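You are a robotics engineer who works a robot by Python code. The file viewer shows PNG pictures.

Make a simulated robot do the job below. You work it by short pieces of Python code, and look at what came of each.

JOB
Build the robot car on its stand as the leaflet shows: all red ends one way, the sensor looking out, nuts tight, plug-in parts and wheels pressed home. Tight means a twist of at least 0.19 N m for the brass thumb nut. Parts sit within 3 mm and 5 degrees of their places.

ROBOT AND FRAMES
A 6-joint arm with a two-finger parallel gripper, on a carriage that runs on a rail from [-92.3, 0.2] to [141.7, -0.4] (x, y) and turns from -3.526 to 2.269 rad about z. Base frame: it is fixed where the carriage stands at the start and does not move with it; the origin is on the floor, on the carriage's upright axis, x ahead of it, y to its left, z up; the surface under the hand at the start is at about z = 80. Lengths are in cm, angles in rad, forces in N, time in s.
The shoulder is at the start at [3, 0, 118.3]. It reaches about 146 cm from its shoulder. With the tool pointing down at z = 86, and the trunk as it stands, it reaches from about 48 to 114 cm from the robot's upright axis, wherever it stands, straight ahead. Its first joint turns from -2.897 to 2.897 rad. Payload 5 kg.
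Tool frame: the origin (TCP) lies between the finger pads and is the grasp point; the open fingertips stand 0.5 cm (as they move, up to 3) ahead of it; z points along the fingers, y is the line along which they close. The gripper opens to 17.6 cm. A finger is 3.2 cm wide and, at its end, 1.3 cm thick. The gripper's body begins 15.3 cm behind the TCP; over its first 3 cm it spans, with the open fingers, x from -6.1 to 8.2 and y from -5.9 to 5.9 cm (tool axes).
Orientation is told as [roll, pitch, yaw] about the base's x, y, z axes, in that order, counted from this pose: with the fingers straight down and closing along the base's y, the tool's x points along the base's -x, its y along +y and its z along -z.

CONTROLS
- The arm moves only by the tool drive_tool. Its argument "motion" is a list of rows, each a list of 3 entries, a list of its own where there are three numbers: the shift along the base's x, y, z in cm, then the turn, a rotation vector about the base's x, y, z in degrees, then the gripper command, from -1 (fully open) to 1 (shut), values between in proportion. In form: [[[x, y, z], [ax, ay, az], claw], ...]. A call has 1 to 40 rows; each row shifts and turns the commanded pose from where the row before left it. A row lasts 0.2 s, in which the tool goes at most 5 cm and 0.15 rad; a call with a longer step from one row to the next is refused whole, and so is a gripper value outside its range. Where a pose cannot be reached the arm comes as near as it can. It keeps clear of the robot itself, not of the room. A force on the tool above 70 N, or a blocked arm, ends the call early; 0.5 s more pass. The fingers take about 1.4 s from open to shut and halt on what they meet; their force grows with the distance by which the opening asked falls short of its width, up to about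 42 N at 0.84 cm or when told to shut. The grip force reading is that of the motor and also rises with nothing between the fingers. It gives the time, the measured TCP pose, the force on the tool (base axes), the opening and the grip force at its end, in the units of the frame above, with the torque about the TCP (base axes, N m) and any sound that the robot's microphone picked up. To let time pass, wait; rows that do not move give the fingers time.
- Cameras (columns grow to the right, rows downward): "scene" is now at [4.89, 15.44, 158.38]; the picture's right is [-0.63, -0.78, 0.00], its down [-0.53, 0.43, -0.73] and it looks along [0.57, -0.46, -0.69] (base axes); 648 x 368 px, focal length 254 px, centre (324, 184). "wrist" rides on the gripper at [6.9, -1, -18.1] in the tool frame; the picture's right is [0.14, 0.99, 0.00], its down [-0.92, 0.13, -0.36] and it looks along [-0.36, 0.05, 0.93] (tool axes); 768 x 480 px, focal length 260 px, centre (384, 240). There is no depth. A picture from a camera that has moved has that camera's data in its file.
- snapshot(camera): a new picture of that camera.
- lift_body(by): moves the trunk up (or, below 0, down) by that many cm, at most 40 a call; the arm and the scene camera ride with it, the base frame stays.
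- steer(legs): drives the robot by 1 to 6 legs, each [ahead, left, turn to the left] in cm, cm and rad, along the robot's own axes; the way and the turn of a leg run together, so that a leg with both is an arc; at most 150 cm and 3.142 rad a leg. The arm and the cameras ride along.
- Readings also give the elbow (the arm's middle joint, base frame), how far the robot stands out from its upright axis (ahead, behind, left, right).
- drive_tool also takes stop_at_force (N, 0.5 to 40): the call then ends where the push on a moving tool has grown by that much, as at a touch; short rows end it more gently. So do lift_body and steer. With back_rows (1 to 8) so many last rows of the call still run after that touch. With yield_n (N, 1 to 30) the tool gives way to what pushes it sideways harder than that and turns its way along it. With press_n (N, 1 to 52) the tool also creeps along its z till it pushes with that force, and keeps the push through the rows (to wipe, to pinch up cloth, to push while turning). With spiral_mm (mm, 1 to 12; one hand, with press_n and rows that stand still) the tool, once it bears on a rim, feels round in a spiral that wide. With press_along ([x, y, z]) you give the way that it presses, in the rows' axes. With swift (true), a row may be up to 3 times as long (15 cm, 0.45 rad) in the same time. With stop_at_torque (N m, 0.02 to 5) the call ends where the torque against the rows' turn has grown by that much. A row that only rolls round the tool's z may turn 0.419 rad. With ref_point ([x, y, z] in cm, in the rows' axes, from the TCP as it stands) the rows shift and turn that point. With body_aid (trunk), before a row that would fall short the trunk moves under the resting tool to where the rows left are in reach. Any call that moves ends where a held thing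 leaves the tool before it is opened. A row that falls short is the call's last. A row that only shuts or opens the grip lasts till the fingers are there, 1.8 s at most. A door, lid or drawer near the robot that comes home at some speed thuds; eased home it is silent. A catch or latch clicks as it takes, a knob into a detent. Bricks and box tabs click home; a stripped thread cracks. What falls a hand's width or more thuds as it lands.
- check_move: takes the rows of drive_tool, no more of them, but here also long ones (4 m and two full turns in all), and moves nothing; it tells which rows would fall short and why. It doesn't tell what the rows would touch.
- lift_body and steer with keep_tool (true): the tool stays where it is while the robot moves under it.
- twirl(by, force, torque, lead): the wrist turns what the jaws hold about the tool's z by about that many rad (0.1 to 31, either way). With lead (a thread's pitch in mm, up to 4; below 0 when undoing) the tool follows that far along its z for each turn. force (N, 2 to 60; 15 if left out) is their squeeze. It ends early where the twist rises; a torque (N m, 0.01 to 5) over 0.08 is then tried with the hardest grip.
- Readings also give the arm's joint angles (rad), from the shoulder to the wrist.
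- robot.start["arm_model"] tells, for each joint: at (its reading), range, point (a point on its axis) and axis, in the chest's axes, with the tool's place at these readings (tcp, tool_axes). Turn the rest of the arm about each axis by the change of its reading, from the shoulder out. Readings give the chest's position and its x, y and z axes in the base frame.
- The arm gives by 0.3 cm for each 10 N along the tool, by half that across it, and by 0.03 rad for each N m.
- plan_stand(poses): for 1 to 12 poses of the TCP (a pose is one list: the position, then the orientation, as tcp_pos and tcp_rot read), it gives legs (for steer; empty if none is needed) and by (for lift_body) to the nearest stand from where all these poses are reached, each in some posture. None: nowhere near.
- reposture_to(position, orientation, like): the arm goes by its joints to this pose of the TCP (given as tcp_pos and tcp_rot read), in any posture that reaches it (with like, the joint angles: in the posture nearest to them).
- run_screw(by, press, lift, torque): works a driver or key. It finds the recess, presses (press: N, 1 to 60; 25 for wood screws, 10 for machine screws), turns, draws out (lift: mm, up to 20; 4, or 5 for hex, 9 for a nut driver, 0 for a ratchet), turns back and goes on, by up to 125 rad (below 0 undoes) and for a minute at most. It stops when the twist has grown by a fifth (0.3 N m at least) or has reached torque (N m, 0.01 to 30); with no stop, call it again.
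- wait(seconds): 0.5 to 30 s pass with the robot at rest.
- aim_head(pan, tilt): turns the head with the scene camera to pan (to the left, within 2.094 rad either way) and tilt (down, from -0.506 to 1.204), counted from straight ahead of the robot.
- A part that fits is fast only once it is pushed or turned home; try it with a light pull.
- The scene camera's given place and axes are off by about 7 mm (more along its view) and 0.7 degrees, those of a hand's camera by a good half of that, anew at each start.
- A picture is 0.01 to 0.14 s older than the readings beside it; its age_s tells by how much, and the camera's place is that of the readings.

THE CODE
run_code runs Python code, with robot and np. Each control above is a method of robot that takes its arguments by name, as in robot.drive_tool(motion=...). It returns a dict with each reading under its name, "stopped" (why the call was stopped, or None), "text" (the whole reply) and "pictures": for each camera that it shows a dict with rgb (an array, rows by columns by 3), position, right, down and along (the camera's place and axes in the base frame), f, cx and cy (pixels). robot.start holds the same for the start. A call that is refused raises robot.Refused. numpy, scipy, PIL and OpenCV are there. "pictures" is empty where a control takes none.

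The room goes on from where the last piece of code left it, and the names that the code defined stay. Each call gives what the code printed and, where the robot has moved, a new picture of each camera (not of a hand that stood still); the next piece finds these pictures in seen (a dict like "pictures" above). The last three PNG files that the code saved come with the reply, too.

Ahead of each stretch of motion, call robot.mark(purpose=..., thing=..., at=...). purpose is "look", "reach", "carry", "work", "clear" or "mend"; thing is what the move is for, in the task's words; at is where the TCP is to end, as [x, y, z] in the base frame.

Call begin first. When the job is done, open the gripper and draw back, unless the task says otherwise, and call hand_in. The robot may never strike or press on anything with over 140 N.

Request:
begin()

```text
The code runs in /workdir/runs/start0.
time: 0.0
tcp_pos: [66.99, -51.18, 110.27]
tcp_rot: [0.0, 0.001, 0.0]
contact_force: [0.2, 0.3, 0.3]
wrist_torque: [-0.03, 0.03, 0.01]
width: 17.59
finger_force: 0.0
joint angles: [0.675, 0.627, 0.0, 1.59, 0.0, 0.925, -0.675]
elbow: [35.5, -26.14, 168.24]
trunk travel left (down, up): [-15.0, 20.0]
robot x, y, heading: [-0.12, -0.04, -0.004]
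stands out: [164.8, 115.3, 35.0, 63.3]
chest position: [-0.1, 0.04, 118.19]
chest axes: [[1.0, 0.0, 0.0], [0.0, 1.0, 0.0], [0.0, 0.0, 1.0]]
head pan, tilt: [-0.679, 0.756]
at 0 s; pictures: scene, wrist
```

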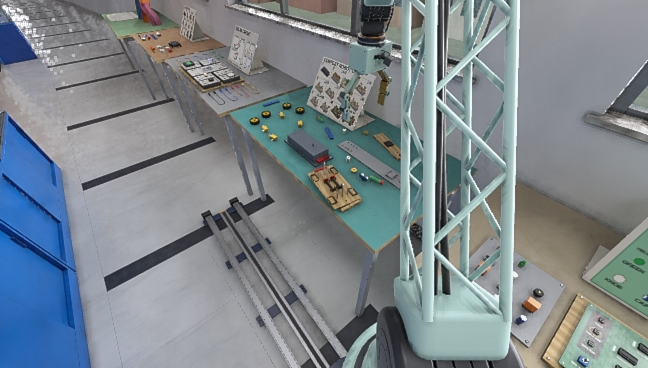

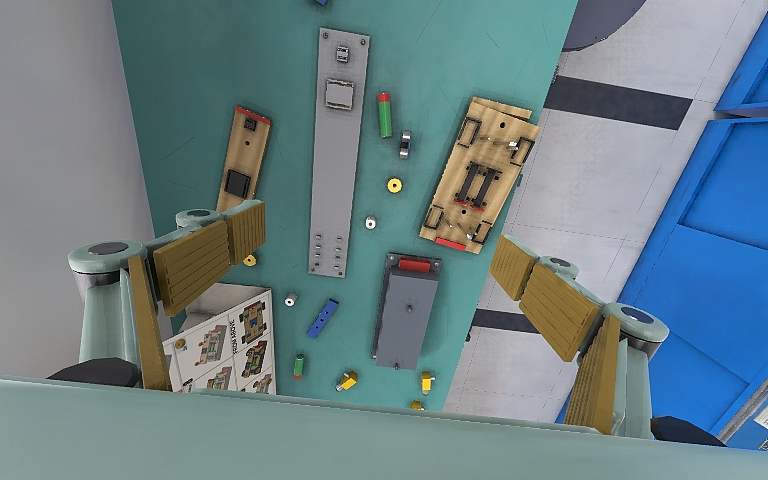

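```python
from PIL import Image
import json
print(robot.start.keys())
for k,v in robot.start.items():
    if k not in ('pictures',): print(k, v)
for c,p in robot.start['pictures'].items():
    print(c, {k:v for k,v in p.items() if k!='rgb'})
def crop(p, box, s, name):
    im = Image.fromarray(np.asarray(p['rgb']).astype(np.uint8)).crop(box)
    im = im.resize((int(im.width*s), int(im.height*s)), Image.BICUBIC); im.save(name)
P0=robot.start['pictures']
crop(P0['scene'],(220,40,460,250),5,'a.png')
crop(P0['wrist'],(150,0,560,420),3,'b.png')
```

```text
dict_keys(['stopped', 'text', 'time', 'tcp_pos', 'tcp_rot', 'contact_force', 'wrist_torque', 'width', 'finger_force', 'joint angles', 'elbow', 'trunk travel left (down, up)', 'robot x, y, heading', 'stands out', 'chest position', 'chest axes', 'head pan, tilt', 'pictures', 'arm_model'])
stopped None
text time: 0.0
tcp_pos: [66.99, -51.18, 110.27]
tcp_rot: [0.0, 0.001, 0.0]
contact_force: [0.2, 0.3, 0.3]
wrist_torque: [-0.03, 0.03, 0.01]
width: 17.59
finger_force: 0.0
joint angles: [0.675, 0.627, 0.0, 1.59, 0.0, 0.925, -0.675]
elbow: [35.5, -26.14, 168.24]
trunk travel left (down, up): [-15.0, 20.0]
robot x, y, heading: [-0.12, -0.04, -0.004]
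stands out: [164.8, 115.3, 35.0, 63.3]
chest position: [-0.1, 0.04, 118.19]
chest axes: [[1.0, 0.0, 0.0], [0.0, 1.0, 0.0], [0.0, 0.0, 1.0]]
head pan, tilt: [-0.679, 0.756]
time 0.0
tcp_pos [66.99, -51.18, 110.27]
tcp_rot [0.0, 0.001, 0.0]
contact_force [0.2, 0.3, 0.3]
wrist_torque [-0.03, 0.03, 0.01]
width 17.59
finger_force 0.0
joint angles [0.675, 0.627, 0.0, 1.59, 0.0, 0.925, -0.675]
elbow [35.5, -26.14, 168.24]
trunk travel left (down, up) [-15.0, 20.0]
robot x, y, heading [-0.12, -0.04, -0.004]
stands out [164.8, 115.3, 35.0, 63.3]
chest position [-0.1, 0.04, 118.19]
chest axes [[1.0, 0.0, 0.0], [0.0, 1.0, 0.0], [0.0, 0.0, 1.0]]
head pan, tilt [-0.679, 0.756]
arm_model {'at': [0.67544, 0.62727, 0.0, 1.59017, 0.0, 0.92433, -0.67544], 'range': [[-2.86234, 2.86234], [-1.46608, 2.05949], [0.0, 0.0], [0.03491, 2.56563], [-2.86234, 2.86234], [-2.00713, 2.00713], [-3.00197, 3.00197]], 'point': [[3.0, 0.0, -17.8], [3.0, 0.0, 0.0], [11.93, -7.15, 15.78], [35.6, -26.11, 49.95], [47.09, -35.32, 44.48], [67.02, -51.28, 25.21], [67.02, -51.28, 18.21]], 'axis': [[0.0, 0.0, -1.0], [0.6252, 0.7805, 0.0], [0.0, 0.0, 0.0], [0.6252, 0.7805, 0.0], [0.6229, -0.499, -0.6024], [0.6252, 0.7805, 0.0], [-0.0001, 0.0001, -1.0]], 'slides': [False, False, False, False, False, False, False], 'tcp': [67.02, -51.28, -8.09], 'tool_axes': [[-1.0, -0.0001, 0.0001], [-0.0001, 1.0, 0.0001], [-0.0001, 0.0001, -1.0]]}
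scene {'position': array([  4.89,  15.44, 158.38]), 'right': array([-0.6284, -0.7779,  0.    ]), 'down': array([-0.5336,  0.431 , -0.7277]), 'along': array([ 0.5661, -0.4573, -0.6859]), 'f': 253.9, 'cx': 324.0, 'cy': 184.0, 'age_s': 0.028}
wrist {'position': array([ 60.11, -52.29, 128.28]), 'right': array([-0.1386,  0.9904, -0.0016]), 'down': array([0.9227, 0.1298, 0.3629]), 'along': array([ 0.3596,  0.0488, -0.9319]), 'f': 260.3, 'cx': 384.0, 'cy': 240.0, 'age_s': 0.04}
at 0 s; pictures: a.png, b.png
```

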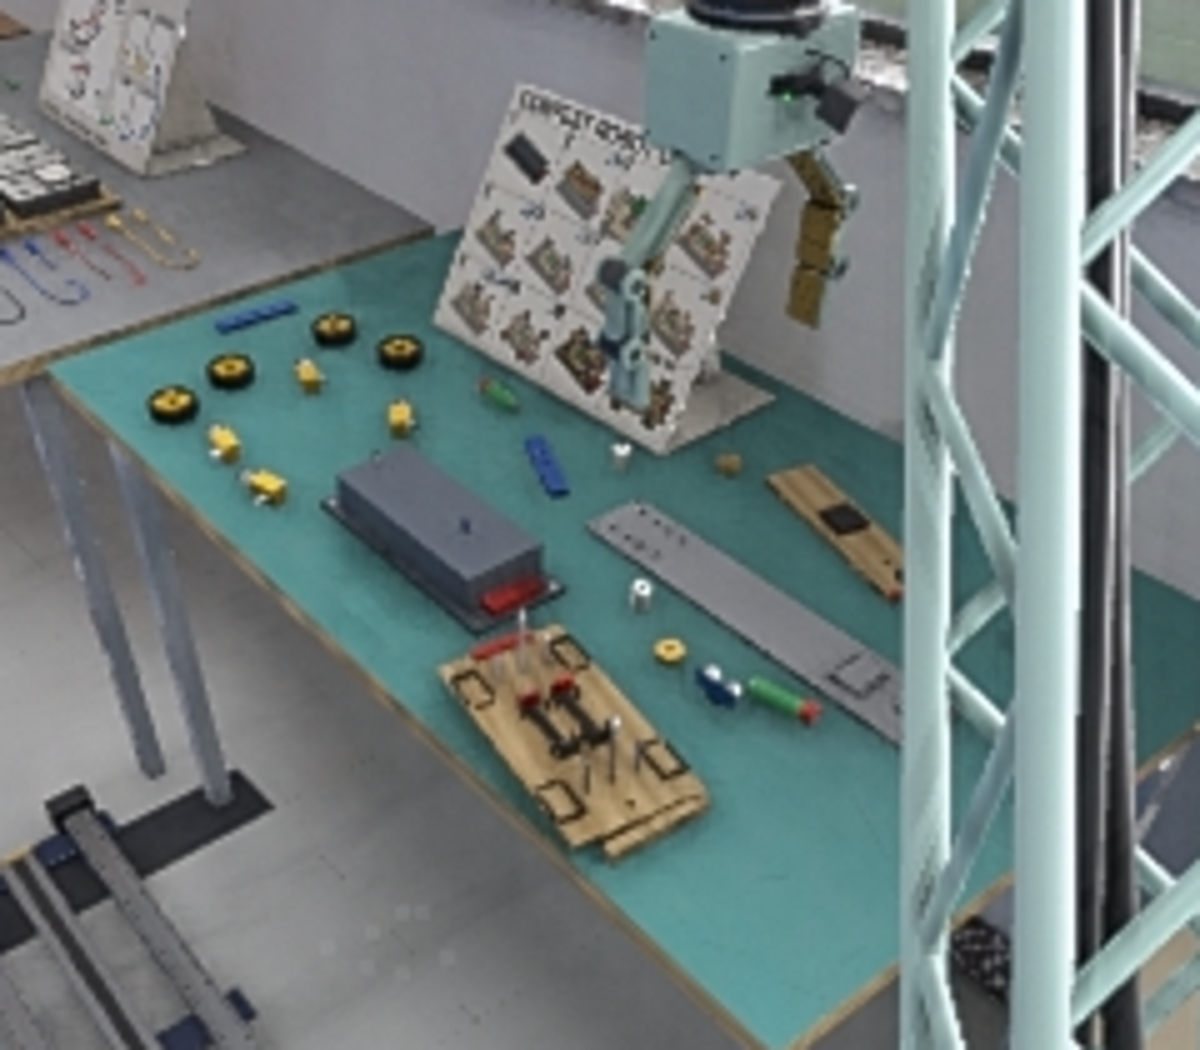

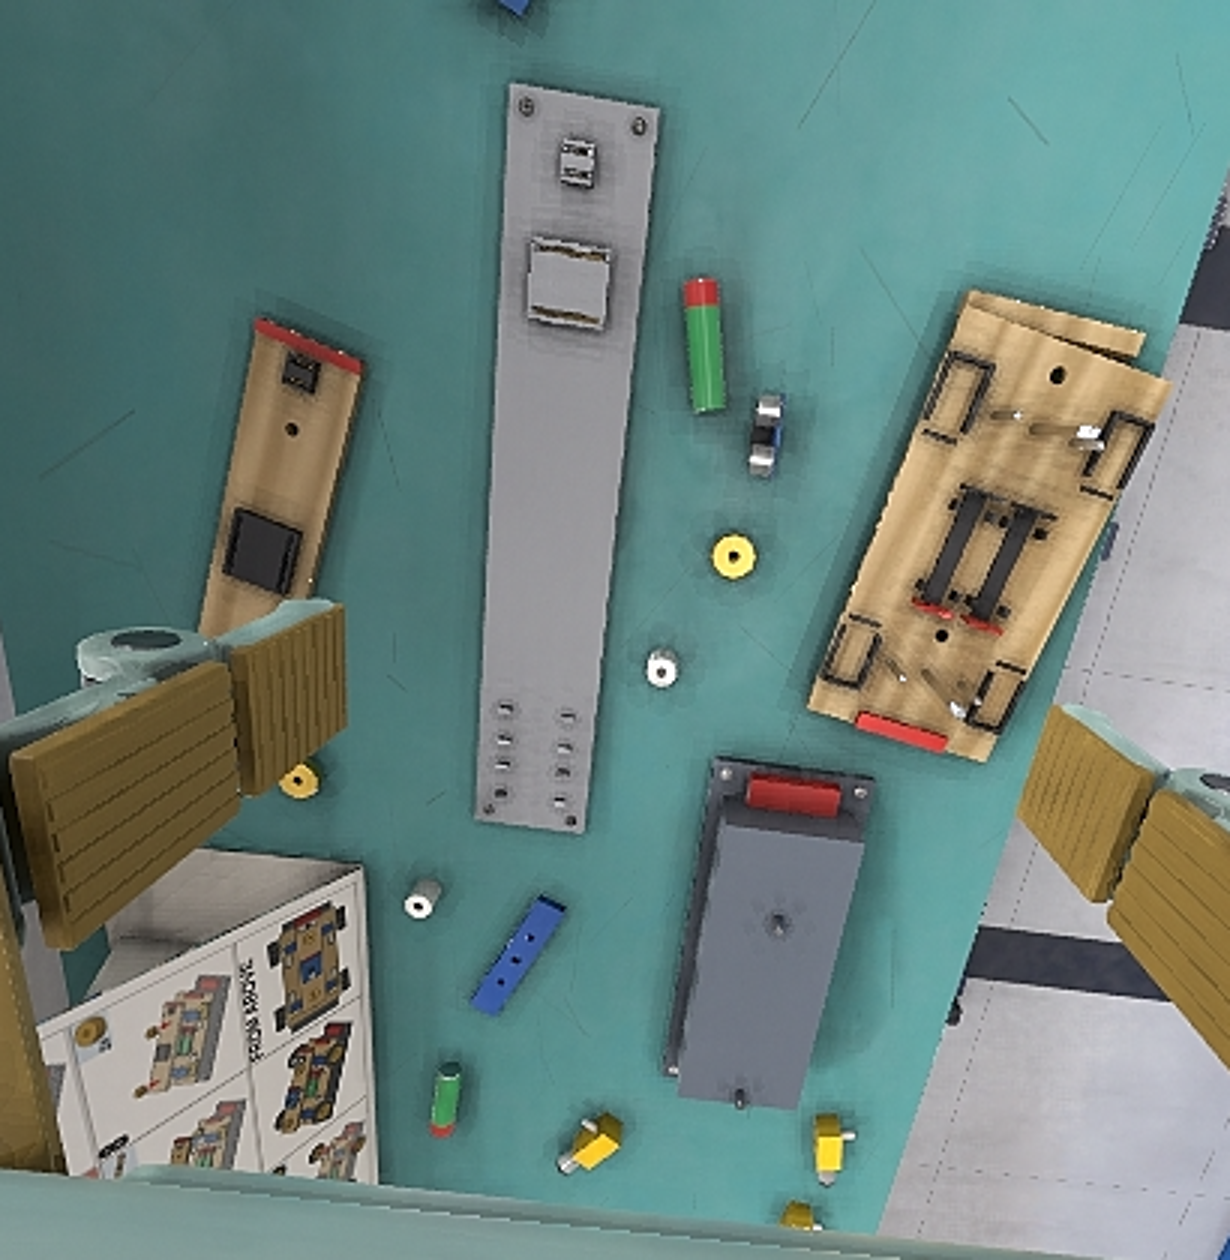

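```python
from scipy.spatial.transform import Rotation as Rot
np.set_printoptions(precision=2, suppress=True, linewidth=160)
def ray(p,u,v):
    d = np.array(p['along'])+np.array(p['right'])*(u-p['cx'])/p['f']+np.array(p['down'])*(v-p['cy'])/p['f']
    return np.array(p['position'],float), d/np.linalg.norm(d)
def onz(p,u,v,z=80.):
    o,d=ray(p,u,v); return o+d*(z-o[2])/d[2]
def proj(p,X):
    X=np.asarray(X,float)-p['position']
    z=X@p['along']
    return np.stack([p['cx']+p['f']*(X@p['right'])/z, p['cy']+p['f']*(X@p['down'])/z],-1)
def tri(obs):
    A=np.zeros((3,3));b=np.zeros(3)
    for p,u,v in obs:
        o,d=ray(p,u,v); M=np.eye(3)-np.outer(d,d); A+=M;b+=M@o
    X=np.linalg.solve(A,b)
    return X,[np.round(proj(p,X)-[u,v],1).tolist() for p,u,v in obs]
S=P0['scene'];W=P0['wrist']
def sa(x,y): return (220+x/5,40+y/5)
def wb(x,y): return (150+x/3,y/3)
for n,a,b in [('leaflet corner',(665,452),(362,866)),('yellow disc',(669,650),(733,556)),('white1',(640,588),(661,671)),('white2',(621,450),(419,906)),('nut',(729,462),(298,780)),('stand pin',(465,522),(779,925)),('strip corner',(588,524),(584,832)),('strip corner2',(635,502),(476,820))]:
    print(n, tri([(S,*sa(*a)),(W,*wb(*b))]))
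for n,a in [('leaf BL',(434,322)),('leaf BR',(665,452)),('tab near corner',(765,1045)),('tab far',(50,372)),('wheel1',(173,403)),('wheel2',(230,370)),('wheel3',(333,328)),('wheel4',(400,351)),('blue long',(257,316)),('mot1',(224,443)),('mot2',(265,485)),('mot3',(308,375)),('mot4',(400,417)),('batt',(498,393)),('blue',(547,465)),('chassis',(572,735)),('stand',(440,520))]:
    print(n,onz(S,*sa(*a),81))
```

```text
leaflet corner (array([ 87.18, -69.61,  87.29]), [[-1.7, -0.9], [-1.9, -5.3]])
yellow disc (array([ 66.25, -50.24,  83.75]), [[-2.4, -0.8], [-2.9, -6.1]])
white1 (array([ 73.21, -53.28,  85.26]), [[-1.8, -0.8], [-2.2, -4.9]])
white2 (array([ 89.55, -65.88,  87.73]), [[-1.1, -0.8], [-1.0, -3.7]])
nut (array([ 82.06, -73.67,  86.82]), [[-2.2, -0.7], [-3.5, -6.1]])
stand pin (array([ 87.23, -44.  ,  89.13]), [[-0.5, -0.5], [-0.5, -2.0]])
strip corner (array([ 84.32, -56.64,  85.25]), [[-1.4, -0.9], [-1.4, -4.3]])
strip corner2 (array([ 84.76, -63.5 ,  84.72]), [[-1.4, -0.8], [-1.6, -4.1]])
leaf BL [136.06 -75.8   81.  ]
leaf BR [ 93.13 -77.18  81.  ]
tab near corner [ 32.23 -28.66  81.  ]
tab far [155.22 -30.29  81.  ]
wheel1 [138.58 -38.63  81.  ]
wheel2 [141.51 -48.09  81.  ]
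wheel3 [143.05 -64.39  81.  ]
wheel4 [132.22 -67.59  81.  ]
blue long [152.4  -58.36  81.  ]
mot1 [126.59 -38.87  81.  ]
mot2 [115.95 -38.02  81.  ]
mot3 [134.25 -55.03  81.  ]
mot4 [118.62 -58.08  81.  ]
batt [115.8  -70.69  81.  ]
blue [ 99.5  -64.91  81.  ]
chassis [ 64.39 -38.49  81.  ]
stand [ 98.32 -49.06  81.  ]
at 0 s; pictures: none, as the robot has not moved
```

```python
for n,b,z in [('leaflet corner',(362,866),80),('leaf bottom far',(378,1185),80),('yellow disc',(733,556),81),('white1',(661,671),82),('white2',(419,906),82),('nut',(298,780),81),('stand pin',(779,925),86),('stand pin2',(740,1098),86),('strip corner',(584,832),80),('strip c',(510,84),80),('batt1',(705,345),81),('sensor',(767,435),82),('board',(515,0),81),('deck red',(310,345),81),('chassis hole1',(1057,375),83),('chassis hole2',(941,635),83),('blue',(518,957),80.5),('batt2',(446,1100),81),('mot',(593,1142),81),('mot',(829,1145),81)]:
    print(n,onz(W,*wb(*b),z))
AM=robot.start['arm_model']
R0=np.diag([-1.,1,-1])
def rpy2R(r): return Rot.from_euler('xyz',r).as_matrix()@R0
def R2rpy(R): return Rot.from_matrix(R@R0).as_euler('xyz')
def fk(q,chest=(0,0,118.19),head=0.,pts=False):
    T=np.eye(4);T[:3,:3]=Rot.from_rotvec([0,0,head]).as_matrix();T[:3,3]=chest
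    P=[]
    for i in range(7):
        a=np.array(AM['axis'][i]);p=np.array(AM['point'][i])
        P.append(T[:3,:3]@p+T[:3,3])
        if i==2: continue
        M=np.eye(4);M[:3,:3]=Rot.from_rotvec(a/np.linalg.norm(a)*(q[i]-AM['at'][i])).as_matrix();M[:3,3]=p-M[:3,:3]@p
        T=T@M
    pos=T[:3,:3]@np.array(AM['tcp'])+T[:3,3];R=T[:3,:3]@np.array(AM['tool_axes']).T
    return (pos,R,np.array(P)) if pts else (pos,R)
from scipy.optimize import least_squares
def ik(pos,R,q0,chest=(0,0,118.19),head=0.):
    idx=[0,1,3,4,5,6]
    def f(x):
        q=np.zeros(7);q[idx]=x;p,Rq=fk(q,chest,head)
        return np.r_[p-pos,30*Rot.from_matrix(Rq@R.T).as_rotvec()]
    lo=np.array(AM['range'])[idx,0];hi=np.array(AM['range'])[idx,1]
    r=least_squares(f,np.clip(np.array(q0)[idx],lo+1e-4,hi-1e-4),bounds=(lo,hi))
    q=np.zeros(7);q[idx]=r.x
    return q,np.linalg.norm(r.fun)
print(fk(AM['at']))
crop(S,(295,50,385,140),12,'a.png')
im=Image.fromarray(W['rgb']).crop((160,280,290,400)).resize((1170,1080),Image.BICUBIC).rotate(-90,expand=True);im.save('b.png')
help(robot.drive_tool)
```

```text
leaflet corner [ 93.24 -72.32  80.  ]
leaf bottom far [125.36 -71.52  80.  ]
yellow disc [ 67.63 -49.44  81.  ]
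white1 [ 75.09 -52.84  82.  ]
white2 [ 94.6  -67.58  82.  ]
nut [ 86.4  -76.04  81.  ]
stand pin [ 89.83 -43.17  86.  ]
stand pin2 [104.8  -43.36  86.  ]
strip corner [ 88.26 -56.8   80.  ]
strip c [ 46.03 -64.11  80.  ]
batt1 [ 56.52 -52.71  81.  ]
sensor [ 60.6  -48.64  82.  ]
board [ 43.01 -63.79  81.  ]
deck red [ 59.51 -74.13  81.  ]
chassis hole1 [ 55.51 -33.99  83.  ]
chassis hole2 [ 70.21 -36.55  83.  ]
blue [ 99.22 -60.73  80.5 ]
batt2 [113.61 -65.61  81.  ]
mot [116.52 -53.53  81.  ]
mot [114.12 -34.24  81.  ]
(array([ 67.02, -51.28, 110.1 ]), array([[-1., -0., -0.],
       [-0.,  1.,  0.],
       [ 0.,  0., -1.]]))
Help on function call in module __main__:

call(**given)
at 0 s; pictures: a.png, b.png
```

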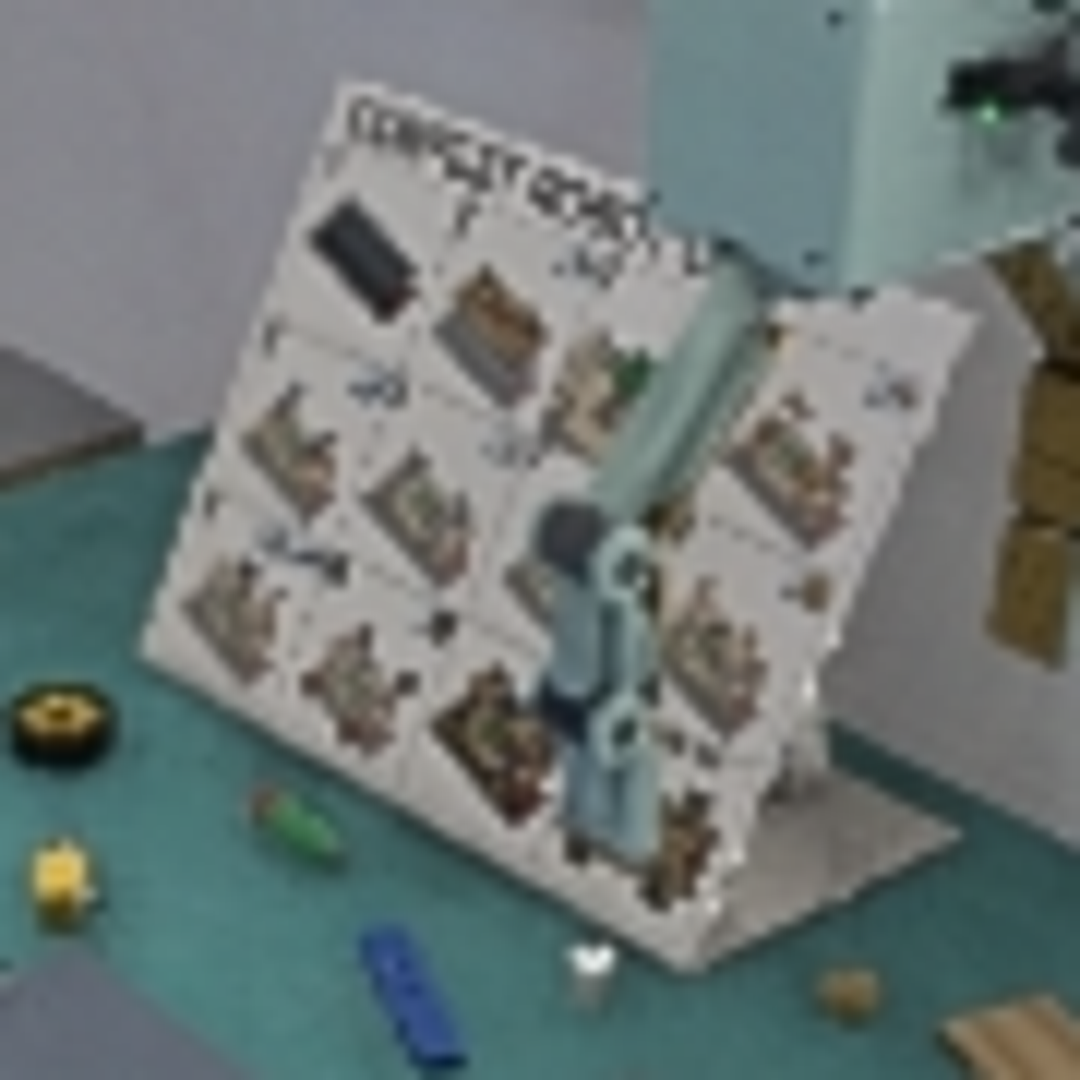

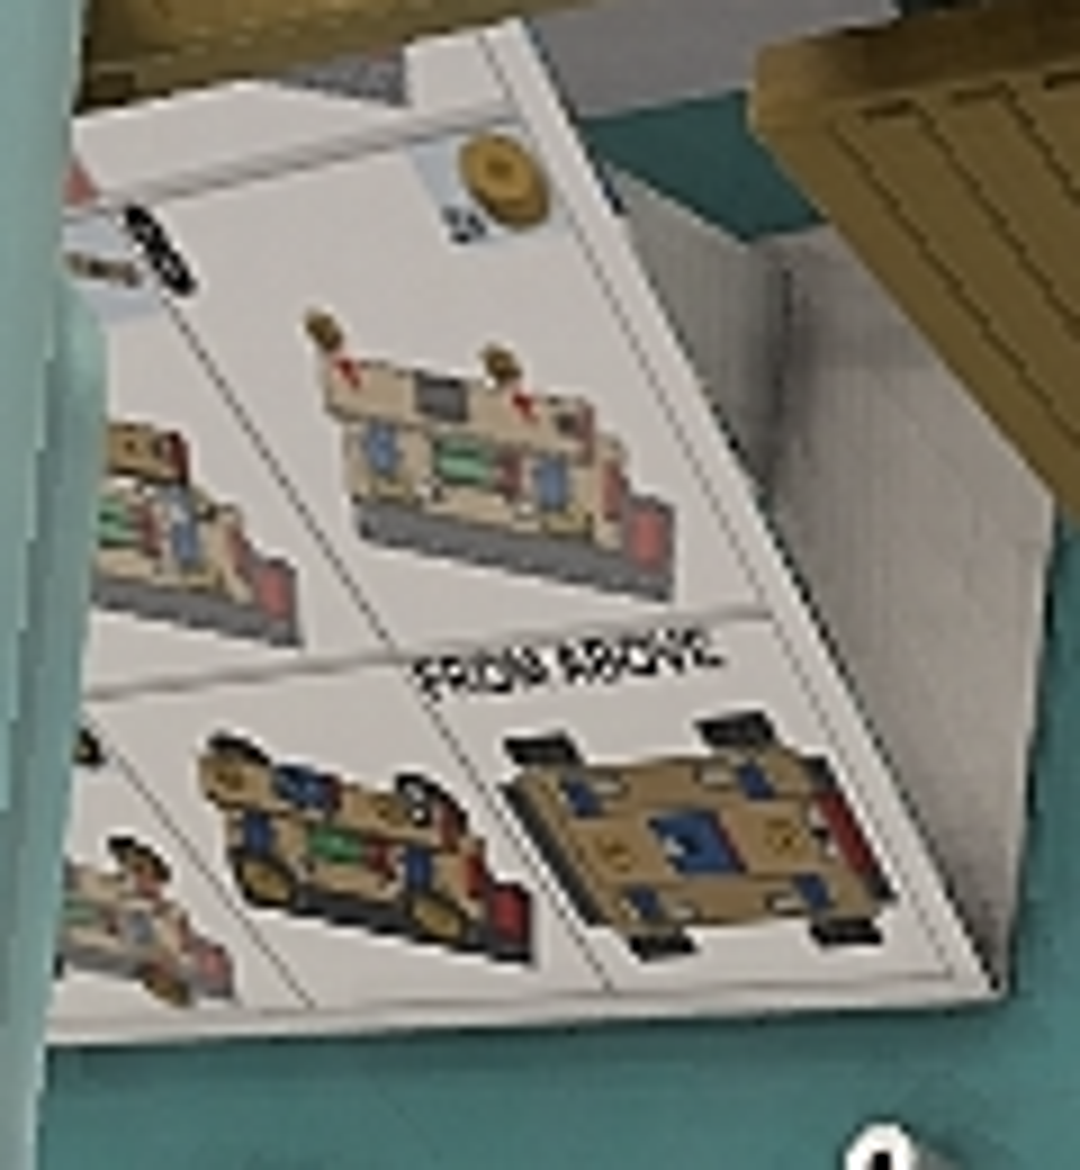

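```python
pairs=[((665,452),(362,866),80),((669,650),(733,556),81),((640,588),(661,671),82.3),((621,450),(419,906),82.3),((729,462),(298,780),81),((588,524),(584,832),80.3),((635,502),(476,820),80.3),((547,465),(518,957),80.5),((498,393),(446,1100),81),((400,417),(593,1142),81.5),((265,485),(829,1145),81.5),((785,700),(705,345),81)]
def adj(p,x):
    R=Rot.from_rotvec(x[3:6]).as_matrix()
    return dict(p,position=p['position']+x[:3],right=R@p['right'],down=R@p['down'],along=R@p['along'])
def f(x):
    p=adj(S,x)
    return np.r_[np.concatenate([proj(p,onz(W,*wb(*b),z))-sa(*a) for a,b,z in pairs]),x[:3]/0.7,x[3:]/0.012]
r=least_squares(f,np.zeros(6));print(r.x,r.fun)
S2=adj(S,r.x)
def onx(p,u,v,x):
    o,d=ray(p,u,v); return o+d*(x-o[0])/d[0]
BL=onz(S2,*sa(434,322),80);BR=onz(S2,*sa(665,452),80)
TL=onx(S2,*sa(520,85),BL[0]);TR=onx(S2,*sa(782,182),BR[0]);print(BL,BR,TL,TR)
for n,a in [('tab near corner',(765,1045)),('tab far',(50,372)),('wheel1',(173,403)),('wheel2',(230,370)),('wheel3',(333,328)),('wheel4',(400,351)),('blue long',(257,316)),('mot1',(224,443)),('mot2',(265,485)),('mot3',(308,375)),('mot4',(400,417))]:
    print(n,onz(S2,*sa(*a),81))
Rt=rpy2R(robot.start['tcp_rot'])
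CP=Rt.T@(W['position']-np.array(robot.start['tcp_pos'])); CR=Rt.T@np.array([W['right'],W['down'],W['along']]).T
print(CP,CR)
def wcam(pos,R):
    A=R@CR
    return dict(position=np.array(pos)+R@CP,right=A[:,0],down=A[:,1],along=A[:,2],f=260.3,cx=384,cy=240)
```

```text
[ 0.98  0.11 -0.55  0.02  0.    0.01] [-1.13  0.75 -0.41 -0.15  0.25 -0.52  0.05 -0.29 -0.33  0.09 -0.88  0.32  0.3  -0.55 -0.27  0.06  0.58  0.51  1.06  0.18  1.27  0.19 -0.94 -0.42  1.4   0.16
 -0.79  1.38  0.22  0.89]
[135.49 -71.43  80.  ] [ 93.42 -73.34  80.  ] [135.49 -86.15 106.07] [ 93.42 -87.28 106.55]
tab near corner [ 33.   -26.24  81.  ]
tab far [153.25 -26.36  81.  ]
wheel1 [136.89 -34.63  81.  ]
wheel2 [139.57 -43.73  81.  ]
wheel3 [140.77 -59.34  81.  ]
wheel4 [130.24 -62.54  81.  ]
blue long [149.94 -53.45  81.  ]
mot1 [125.22 -35.01  81.  ]
mot2 [114.86 -34.32  81.  ]
mot3 [132.41 -50.48  81.  ]
mot4 [117.2  -53.61  81.  ]
[  6.9   -1.11 -18.  ] [[ 0.14 -0.92 -0.36]
 [ 0.99  0.13  0.05]
 [ 0.   -0.36  0.93]]
at 0 s; pictures: none, as the robot has not moved
```

```python
from scipy.spatial.transform import Slerp
LOG=[]; ST={'r':robot.start,'w':17.6}
def claw(w): return float(np.clip(1-2*w/17.6,-1,1))
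def cur(): r=ST['r']; return np.array(r['tcp_pos'],float), rpy2R(r['tcp_rot'])
def rec(r,tag='',show=True):
    ST['r']=r
    LOG.append(dict(tag=tag,r=r))
    if show: print(len(LOG)-1,tag,'t',r['time'],'pos',r['tcp_pos'],'rot',r['tcp_rot'],'F',r['contact_force'],'T',r['wrist_torque'],'w',r['width'],'gf',r['finger_force'],'q',r['joint angles'],'STOP' if r['stopped'] else '',r['stopped'] or '')
    std=('time','tcp_pos','tcp_rot','contact_force','wrist_torque','width','finger_force','joint angles','elbow','trunk travel','robot x','stands out','chest ','head pan')
    for l in r['text'].split('\n'):
        if l and not l.startswith(std): print('   >',l)
    return r
def Ry(yaw,pitch=0.,roll=0.):
    # tool frame: yaw about z after a pitch about the tool's own closing line (degrees)
    return rpy2R(np.radians([roll,pitch,yaw]))
def path(wps,v=4.0,w=0.13,blend=4.0,start=None,w0=None,ease=2):
    # wps: list of (pos,R or None,width or None); returns rows
    p0,Rr=cur() if start is None else start
    w0=ST['w'] if w0 is None else w0
    P=[np.array(p0,float)];Rs=[Rr];Ws=[w0]
    for p,R,wd in wps:
        P.append(np.array(p,float));Rs.append(Rs[-1] if R is None else R);Ws.append(Ws[-1] if wd is None else wd)
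    T=[0.]
    for i in range(1,len(P)):
        T.append(T[-1]+max(np.linalg.norm(P[i]-P[i-1])/v,Rot.from_matrix(Rs[i]@Rs[i-1].T).magnitude()/w,abs(Ws[i]-Ws[i-1])/2.5,1e-3))
    T=np.array(T);P=np.array(P);sl=Slerp(T,Rot.from_matrix(np.array(Rs)))
    n=max(1,int(np.ceil(T[-1]+(ease if T[-1]>1.5 else 0))))
    # trapezoid timing
    vel=np.ones(n)
    if n>=4 and ease:
        vel[0]=0.45;vel[-1]=0.3;vel[-2]=0.7
    s=np.r_[0,np.cumsum(vel)];s=s/s[-1]*T[-1]
    def at(t): return np.array([np.interp(t,T,P[:,k]) for k in range(3)])
    rows=[];pp=P[0];RR=Rs[0]
    for t in s[1:]:
        t=min(t,T[-1]);h=min(blend/v,t,T[-1]-t)
        p=np.mean([at(x) for x in np.linspace(t-h,t+h,9)],0) if h>0 else at(t)
        R=sl(t).as_matrix()
        rows.append([(p-pp).tolist(),np.degrees(Rot.from_matrix(R@RR.T).as_rotvec()).tolist(),claw(np.interp(t,T,Ws))])
        pp=p;RR=R
    return rows,Ws[-1]
def go(wps,tag='',v=4.0,w=0.13,blend=4.0,hold=0,check=True,start=None,**kw):
    rows,wd=path(wps,v,w,blend,start=start)
    rows+= [[[0,0,0],[0,0,0],rows[-1][2]]]*hold
    assert len(rows)<=40,len(rows)
    if check:
        c=robot.check_move(motion=rows)
        if ST.get('okmsg') and ST['okmsg'] not in c['text']:
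            print('CHECK:',c['text']); raise RuntimeError('not reachable')
    r=robot.drive_tool(motion=rows,**kw); ST['w']=wd
    return rec(r,tag)
robot.mark(purpose='look',thing='leaflet',at=[114.5,-66,100])
r=rec(robot.steer(legs=[[25,0,0]]),'steer'); print(r['text'])
Rl=Ry(-90,-42)
print(Rl)
cam=np.array([113.4,-79.5,93])+31*np.array([0,.88,.48]);pl=cam-Rl@CP;print(pl)
LF=np.array([[135.5,-72.4,80],[93.4,-72.4,80],[135.5,-86.7,106.3],[93.4,-86.7,106.3]])
print(proj(wcam(pl,Rl),LF))
rows,_=path([(pl,Rl,0.5)]);print(len(rows));c=robot.check_move(motion=rows);print(c)
```

```text
0 steer t 2.0 pos [92.33, -51.3, 110.23] rot [0.0, 0.002, 0.002] F [-0.1, -0.1, 0.2] T [-0.04, 0.01, 0.01] w 17.59 gf 0.1 q [0.675, 0.628, 0.0, 1.59, -0.002, 0.925, -0.674]  
time: 2.0
tcp_pos: [92.33, -51.3, 110.23]
tcp_rot: [0.0, 0.002, 0.002]
contact_force: [-0.1, -0.1, 0.2]
wrist_torque: [-0.04, 0.01, 0.01]
width: 17.59
finger_force: 0.1
joint angles: [0.675, 0.628, 0.0, 1.59, -0.002, 0.925, -0.674]
elbow: [60.68, -26.15, 168.23]
trunk travel left (down, up): [-15.0, 20.0]
robot x, y, heading: [25.33, -0.1, 0.004]
stands out: [139.6, 140.5, 35.0, 63.3]
chest position: [25.02, -0.07, 118.29]
chest axes: [[1.0, 0.0019, 0.0], [-0.0019, 1.0, 0.0], [0.0, 0.0, 1.0]]
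head pan, tilt: [-0.679, 0.756]
[[-0.    1.    0.  ]
 [ 0.74  0.   -0.67]
 [-0.67  0.   -0.74]]
[114.51 -69.39  99.12]
[[568.74 133.4 ]
 [214.7   77.92]
 [532.27 373.71]
 [186.04 336.04]]
16
{'stopped': None, 'text': 'every row is in reach', 'every row is in reach': '', 'pictures': {}}
at 2 s; pictures: scene, wrist
```

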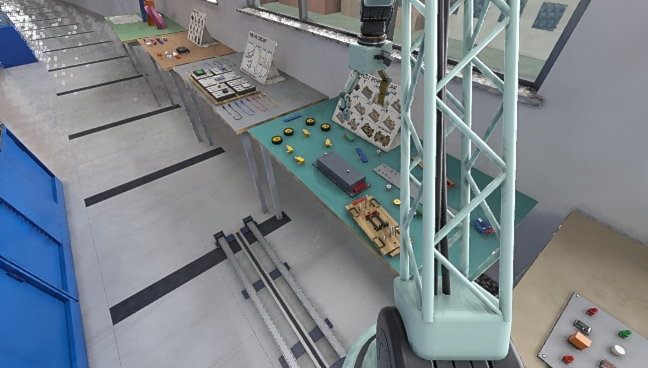

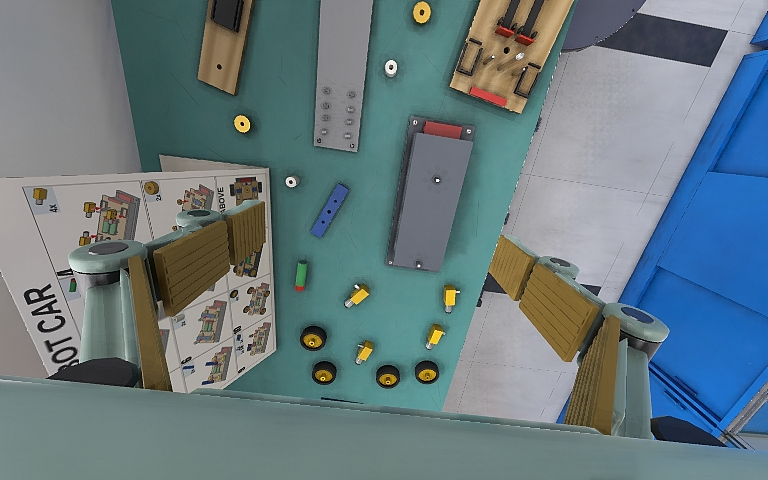

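```python
ST['okmsg']='every row is in reach'
PIC={'W0':W,'S0':S,'W1':seen['wrist'],'S1':seen['scene']}
POSE={'W0':(np.array(robot.start['tcp_pos']),rpy2R(robot.start['tcp_rot'])),'W1':cur()}
W1=PIC['W1']
crop(W1,(180,0,560,410),3,'a.png')
crop(W1,(0,150,290,400),4,'b.png')
```

```text
at 2 s; pictures: a.png, b.png
```

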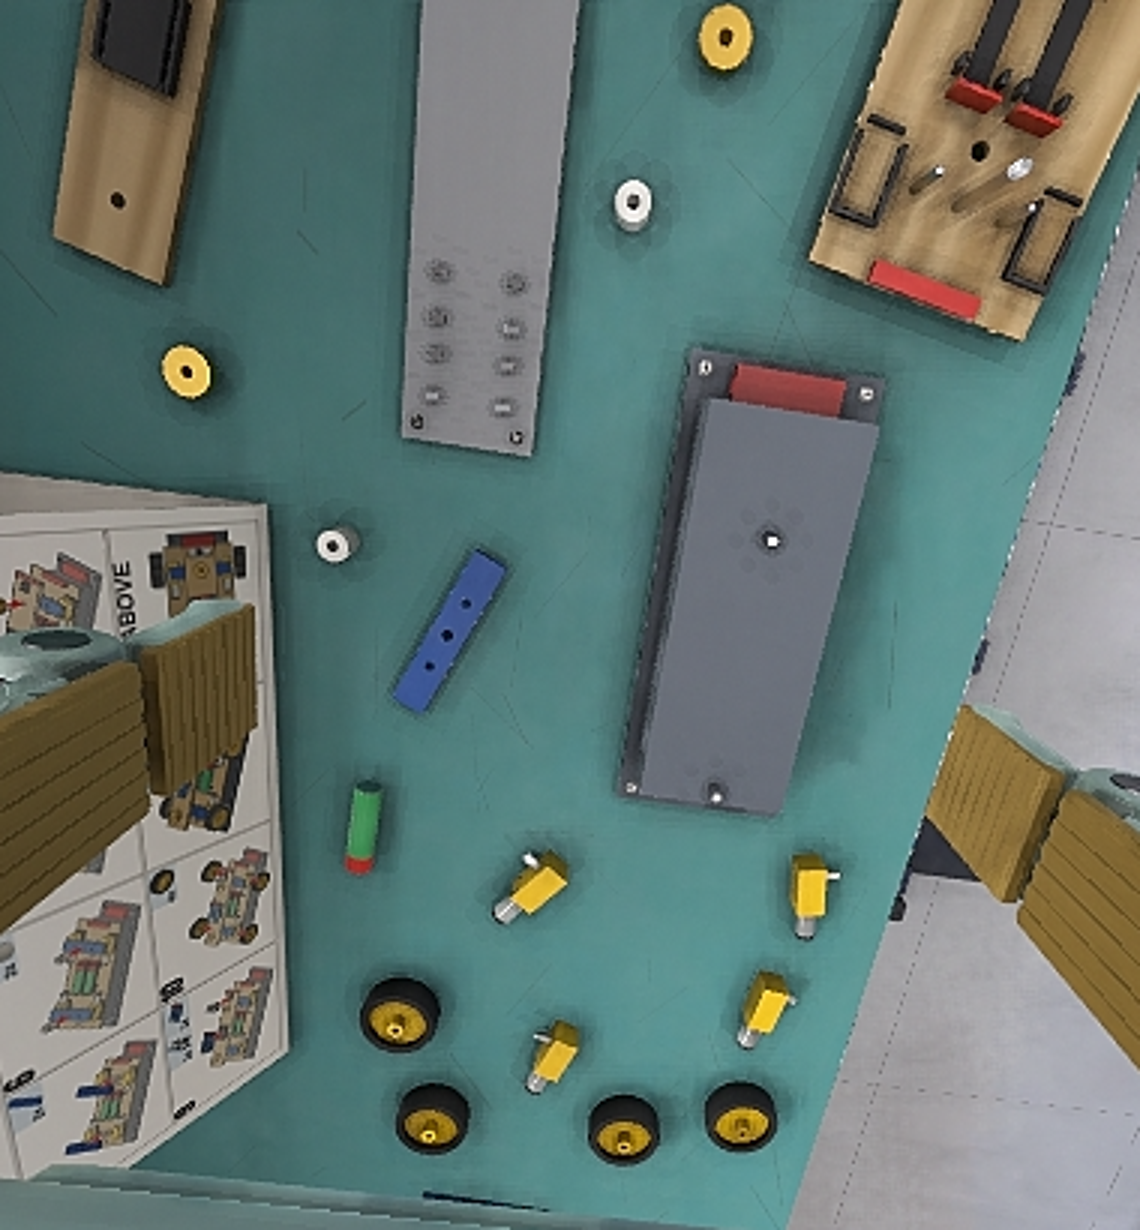

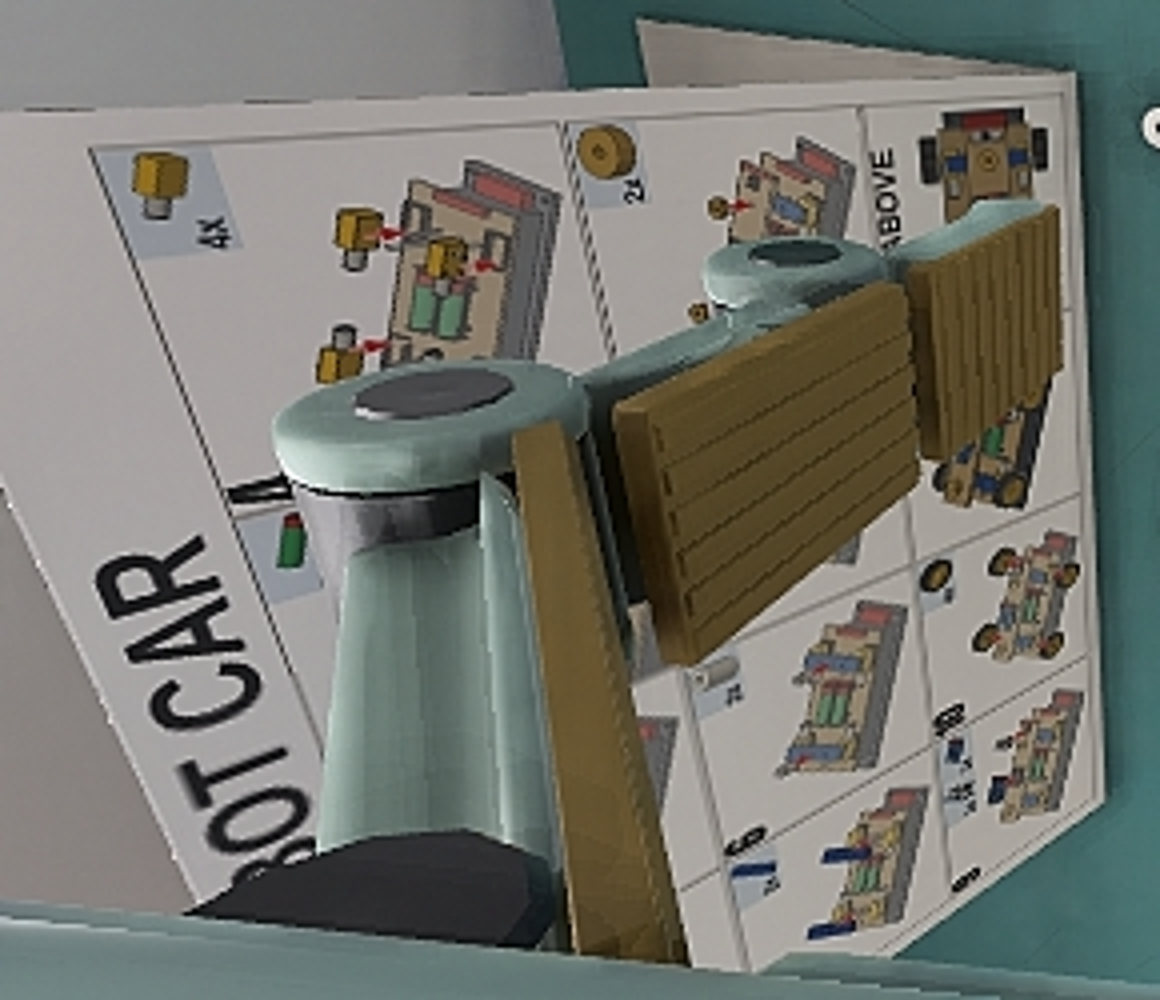

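```python
def w1(x,y): return (180+x/3,y/3)
M01=[('leaf corner',(362,866),(267,504)),('nut1',(733,556),(725,38)),('white1',(661,671),(633,201)),('white2',(419,906),(332,546)),('nut2',(298,780),(186,372)),('strip c',(584,832),(532,456)),('strip c2',(476,820),(402,437)),('blue mid',(515,960),(447,635)),('ch hole',(941,635),(980,150)),('ch corner',(808,708),(809,261)),('ch corner2',(985,761),(1024,340)),('stand screw',(725,774),(705,367)),('stand screw2',(861,792),(866,394)),('stand top',(722,824),(708,399)),('stand top2',(863,843),(879,425)),('stand top3',(680,1096),(641,797)),('stand top4',(797,1109),(778,813)),('stud',(957,710),(1020,167))]
for n,a,b in M01: print(n,*tri([(W,*wb(*a)),(W1,*w1(*b))]))
print(onz(W1,*w1(289,1052),80),onz(W1,*w1(267,504),80))
print(onx(W1,0,150+490/4,100), onx(W1,90/4,150+148/4,94.5), onx(W1,560/4,150+122/4,94.5))
```

```text
leaf corner [ 92.95 -72.02  80.37] [[0.7, -0.1], [-0.8, -0.1]]
nut1 [ 67.61 -49.35  81.12] [[0.5, 0.1], [-0.6, -0.1]]
white1 [ 75.08 -52.74  82.04] [[0.5, 0.1], [-0.6, -0.1]]
white2 [ 94.55 -67.52  82.05] [[0.2, -0.0], [-0.3, -0.0]]
nut2 [ 86.31 -75.92  81.15] [[0.2, -0.0], [-0.3, -0.0]]
strip c [ 88.04 -56.67  80.38] [[0.5, 0.0], [-0.6, -0.1]]
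strip c2 [ 88.05 -64.15  80.52] [[0.4, -0.0], [-0.5, -0.1]]
blue mid [ 99.37 -60.82  80.67] [[0.4, -0.0], [-0.5, -0.1]]
ch hole [ 70.48 -36.02  81.81] [[0.6, 0.1], [-0.8, -0.0]]
ch corner [ 76.35 -43.23  81.67] [[0.3, 0.0], [-0.4, -0.0]]
ch corner2 [ 78.36 -31.03  81.73] [[0.6, 0.2], [-0.8, -0.1]]
stand screw [ 82.01 -47.64  80.92] [[0.5, 0.1], [-0.6, -0.1]]
stand screw2 [ 82.1  -38.39  80.84] [[0.2, 0.0], [-0.3, -0.0]]
stand top [ 83.73 -47.63  84.71] [[0.8, 0.1], [-1.0, -0.1]]
stand top2 [ 83.72 -38.62  84.94] [[0.6, 0.2], [-0.8, -0.1]]
stand top3 [107.05 -47.39  84.29] [[0.3, 0.0], [-0.3, -0.1]]
stand top4 [106.81 -38.67  84.56] [[0.0, -0.0], [-0.1, -0.0]]
stud [ 72.96 -36.47  88.5 ] [[0.5, 0.1], [-0.8, -0.0]]
[135.45 -71.05  80.  ] [ 93.   -72.04  80.  ]
[100.   -82.34 109.12] [ 94.5  -86.28 102.94] [ 94.5  -82.2   94.78]
at 2 s; pictures: none, as the robot has not moved
```

```python
n=np.array([-0.02,0.866,0.5]);n/=np.linalg.norm(n);up=np.array([0,-0.5,0.866]);up-=n*(n@up);up/=np.linalg.norm(up)
Rc=np.array([np.cross(up,-n),up,-n]).T
Rl=Rot.from_matrix(Rc@CR.T).as_matrix()
cam=np.array([114.2,-71.5,80.2])+21*up+26*n;pl=cam-Rl@CP
print(pl,R2rpy(Rl),'tip clearance',(pl+3*Rl[:,2]-[114.2,-71.5,80.2])@n)
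LF=np.array([[135.4,-71,80],[93,-72,80],[135.4,-86,106],[93,-87,106]])
print(proj(wcam(pl,Rl),LF))
robot.mark(purpose='look',thing='leaflet',at=pl.tolist())
p0,R_0=cur()
Rm=Slerp([0,1],Rot.from_matrix([R_0,Rl]))(0.7).as_matrix()
r=go([([108,-58,108],Rm,3),(pl,Rl,0.3)],'look leaflet')
```

```text
[114.24 -76.18 101.69] [ 0.12 -0.67 -1.74] tip clearance 3.895121707247033
[[595.51  26.3 ]
 [172.57  31.41]
 [595.61 325.76]
 [172.5  330.67]]
1 look leaflet t 5.9 pos [114.12, -76.28, 101.77] rot [0.116, -0.66, -1.736] F [0.3, 0.4, 0.4] T [0.01, -0.05, 0.04] w 0.0 gf 31.6 q [0.578, 1.051, 0.0, 1.026, -0.78, 0.813, 1.599]  
   > joints allow a turn about the tool's z of: [1.396, -4.538]
at 6 s; pictures: scene, wrist
```

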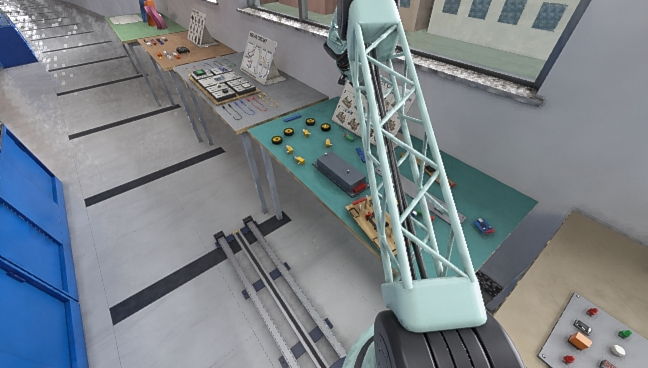

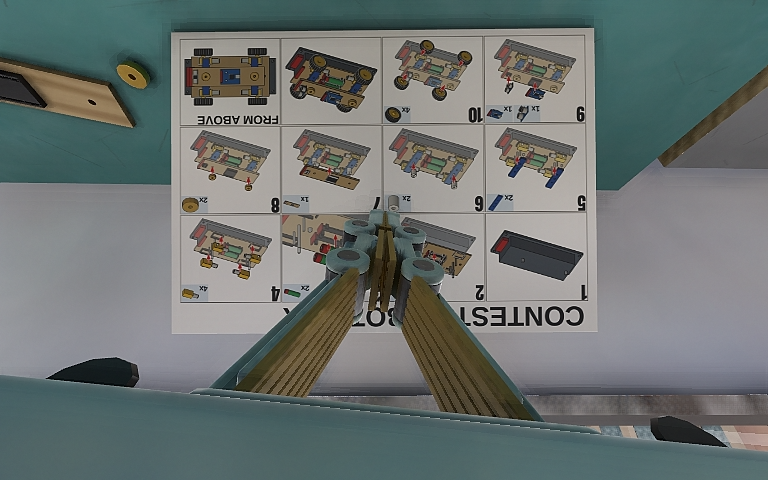

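```python
def snap(name,n=4,cam='wrist'):
    ims=[]
    for i in range(n):
        r=robot.snapshot(camera=cam);p=r['pictures'][cam];ims.append(np.asarray(p['rgb'],float))
    p=dict(p);p['rgb']=np.clip(np.mean(ims,0)+0.5,0,255).astype(np.uint8)
    PIC[name]=p;POSE[name]=cur()
    return p
L=snap('W2')
im=Image.fromarray(L['rgb']).rotate(180)
def cr(im,box,s,name): 
    c=im.crop(box);c.resize((int(c.width*s),int(c.height*s)),Image.LANCZOS).save(name)
cr(im,(178,175,388,355),7,'a.png');cr(im,(382,175,592,355),7,'b.png');cr(im,(178,350,592,448),4.6,'c.png')
```

```text
at 6 s; pictures: a.png, b.png, c.png
```

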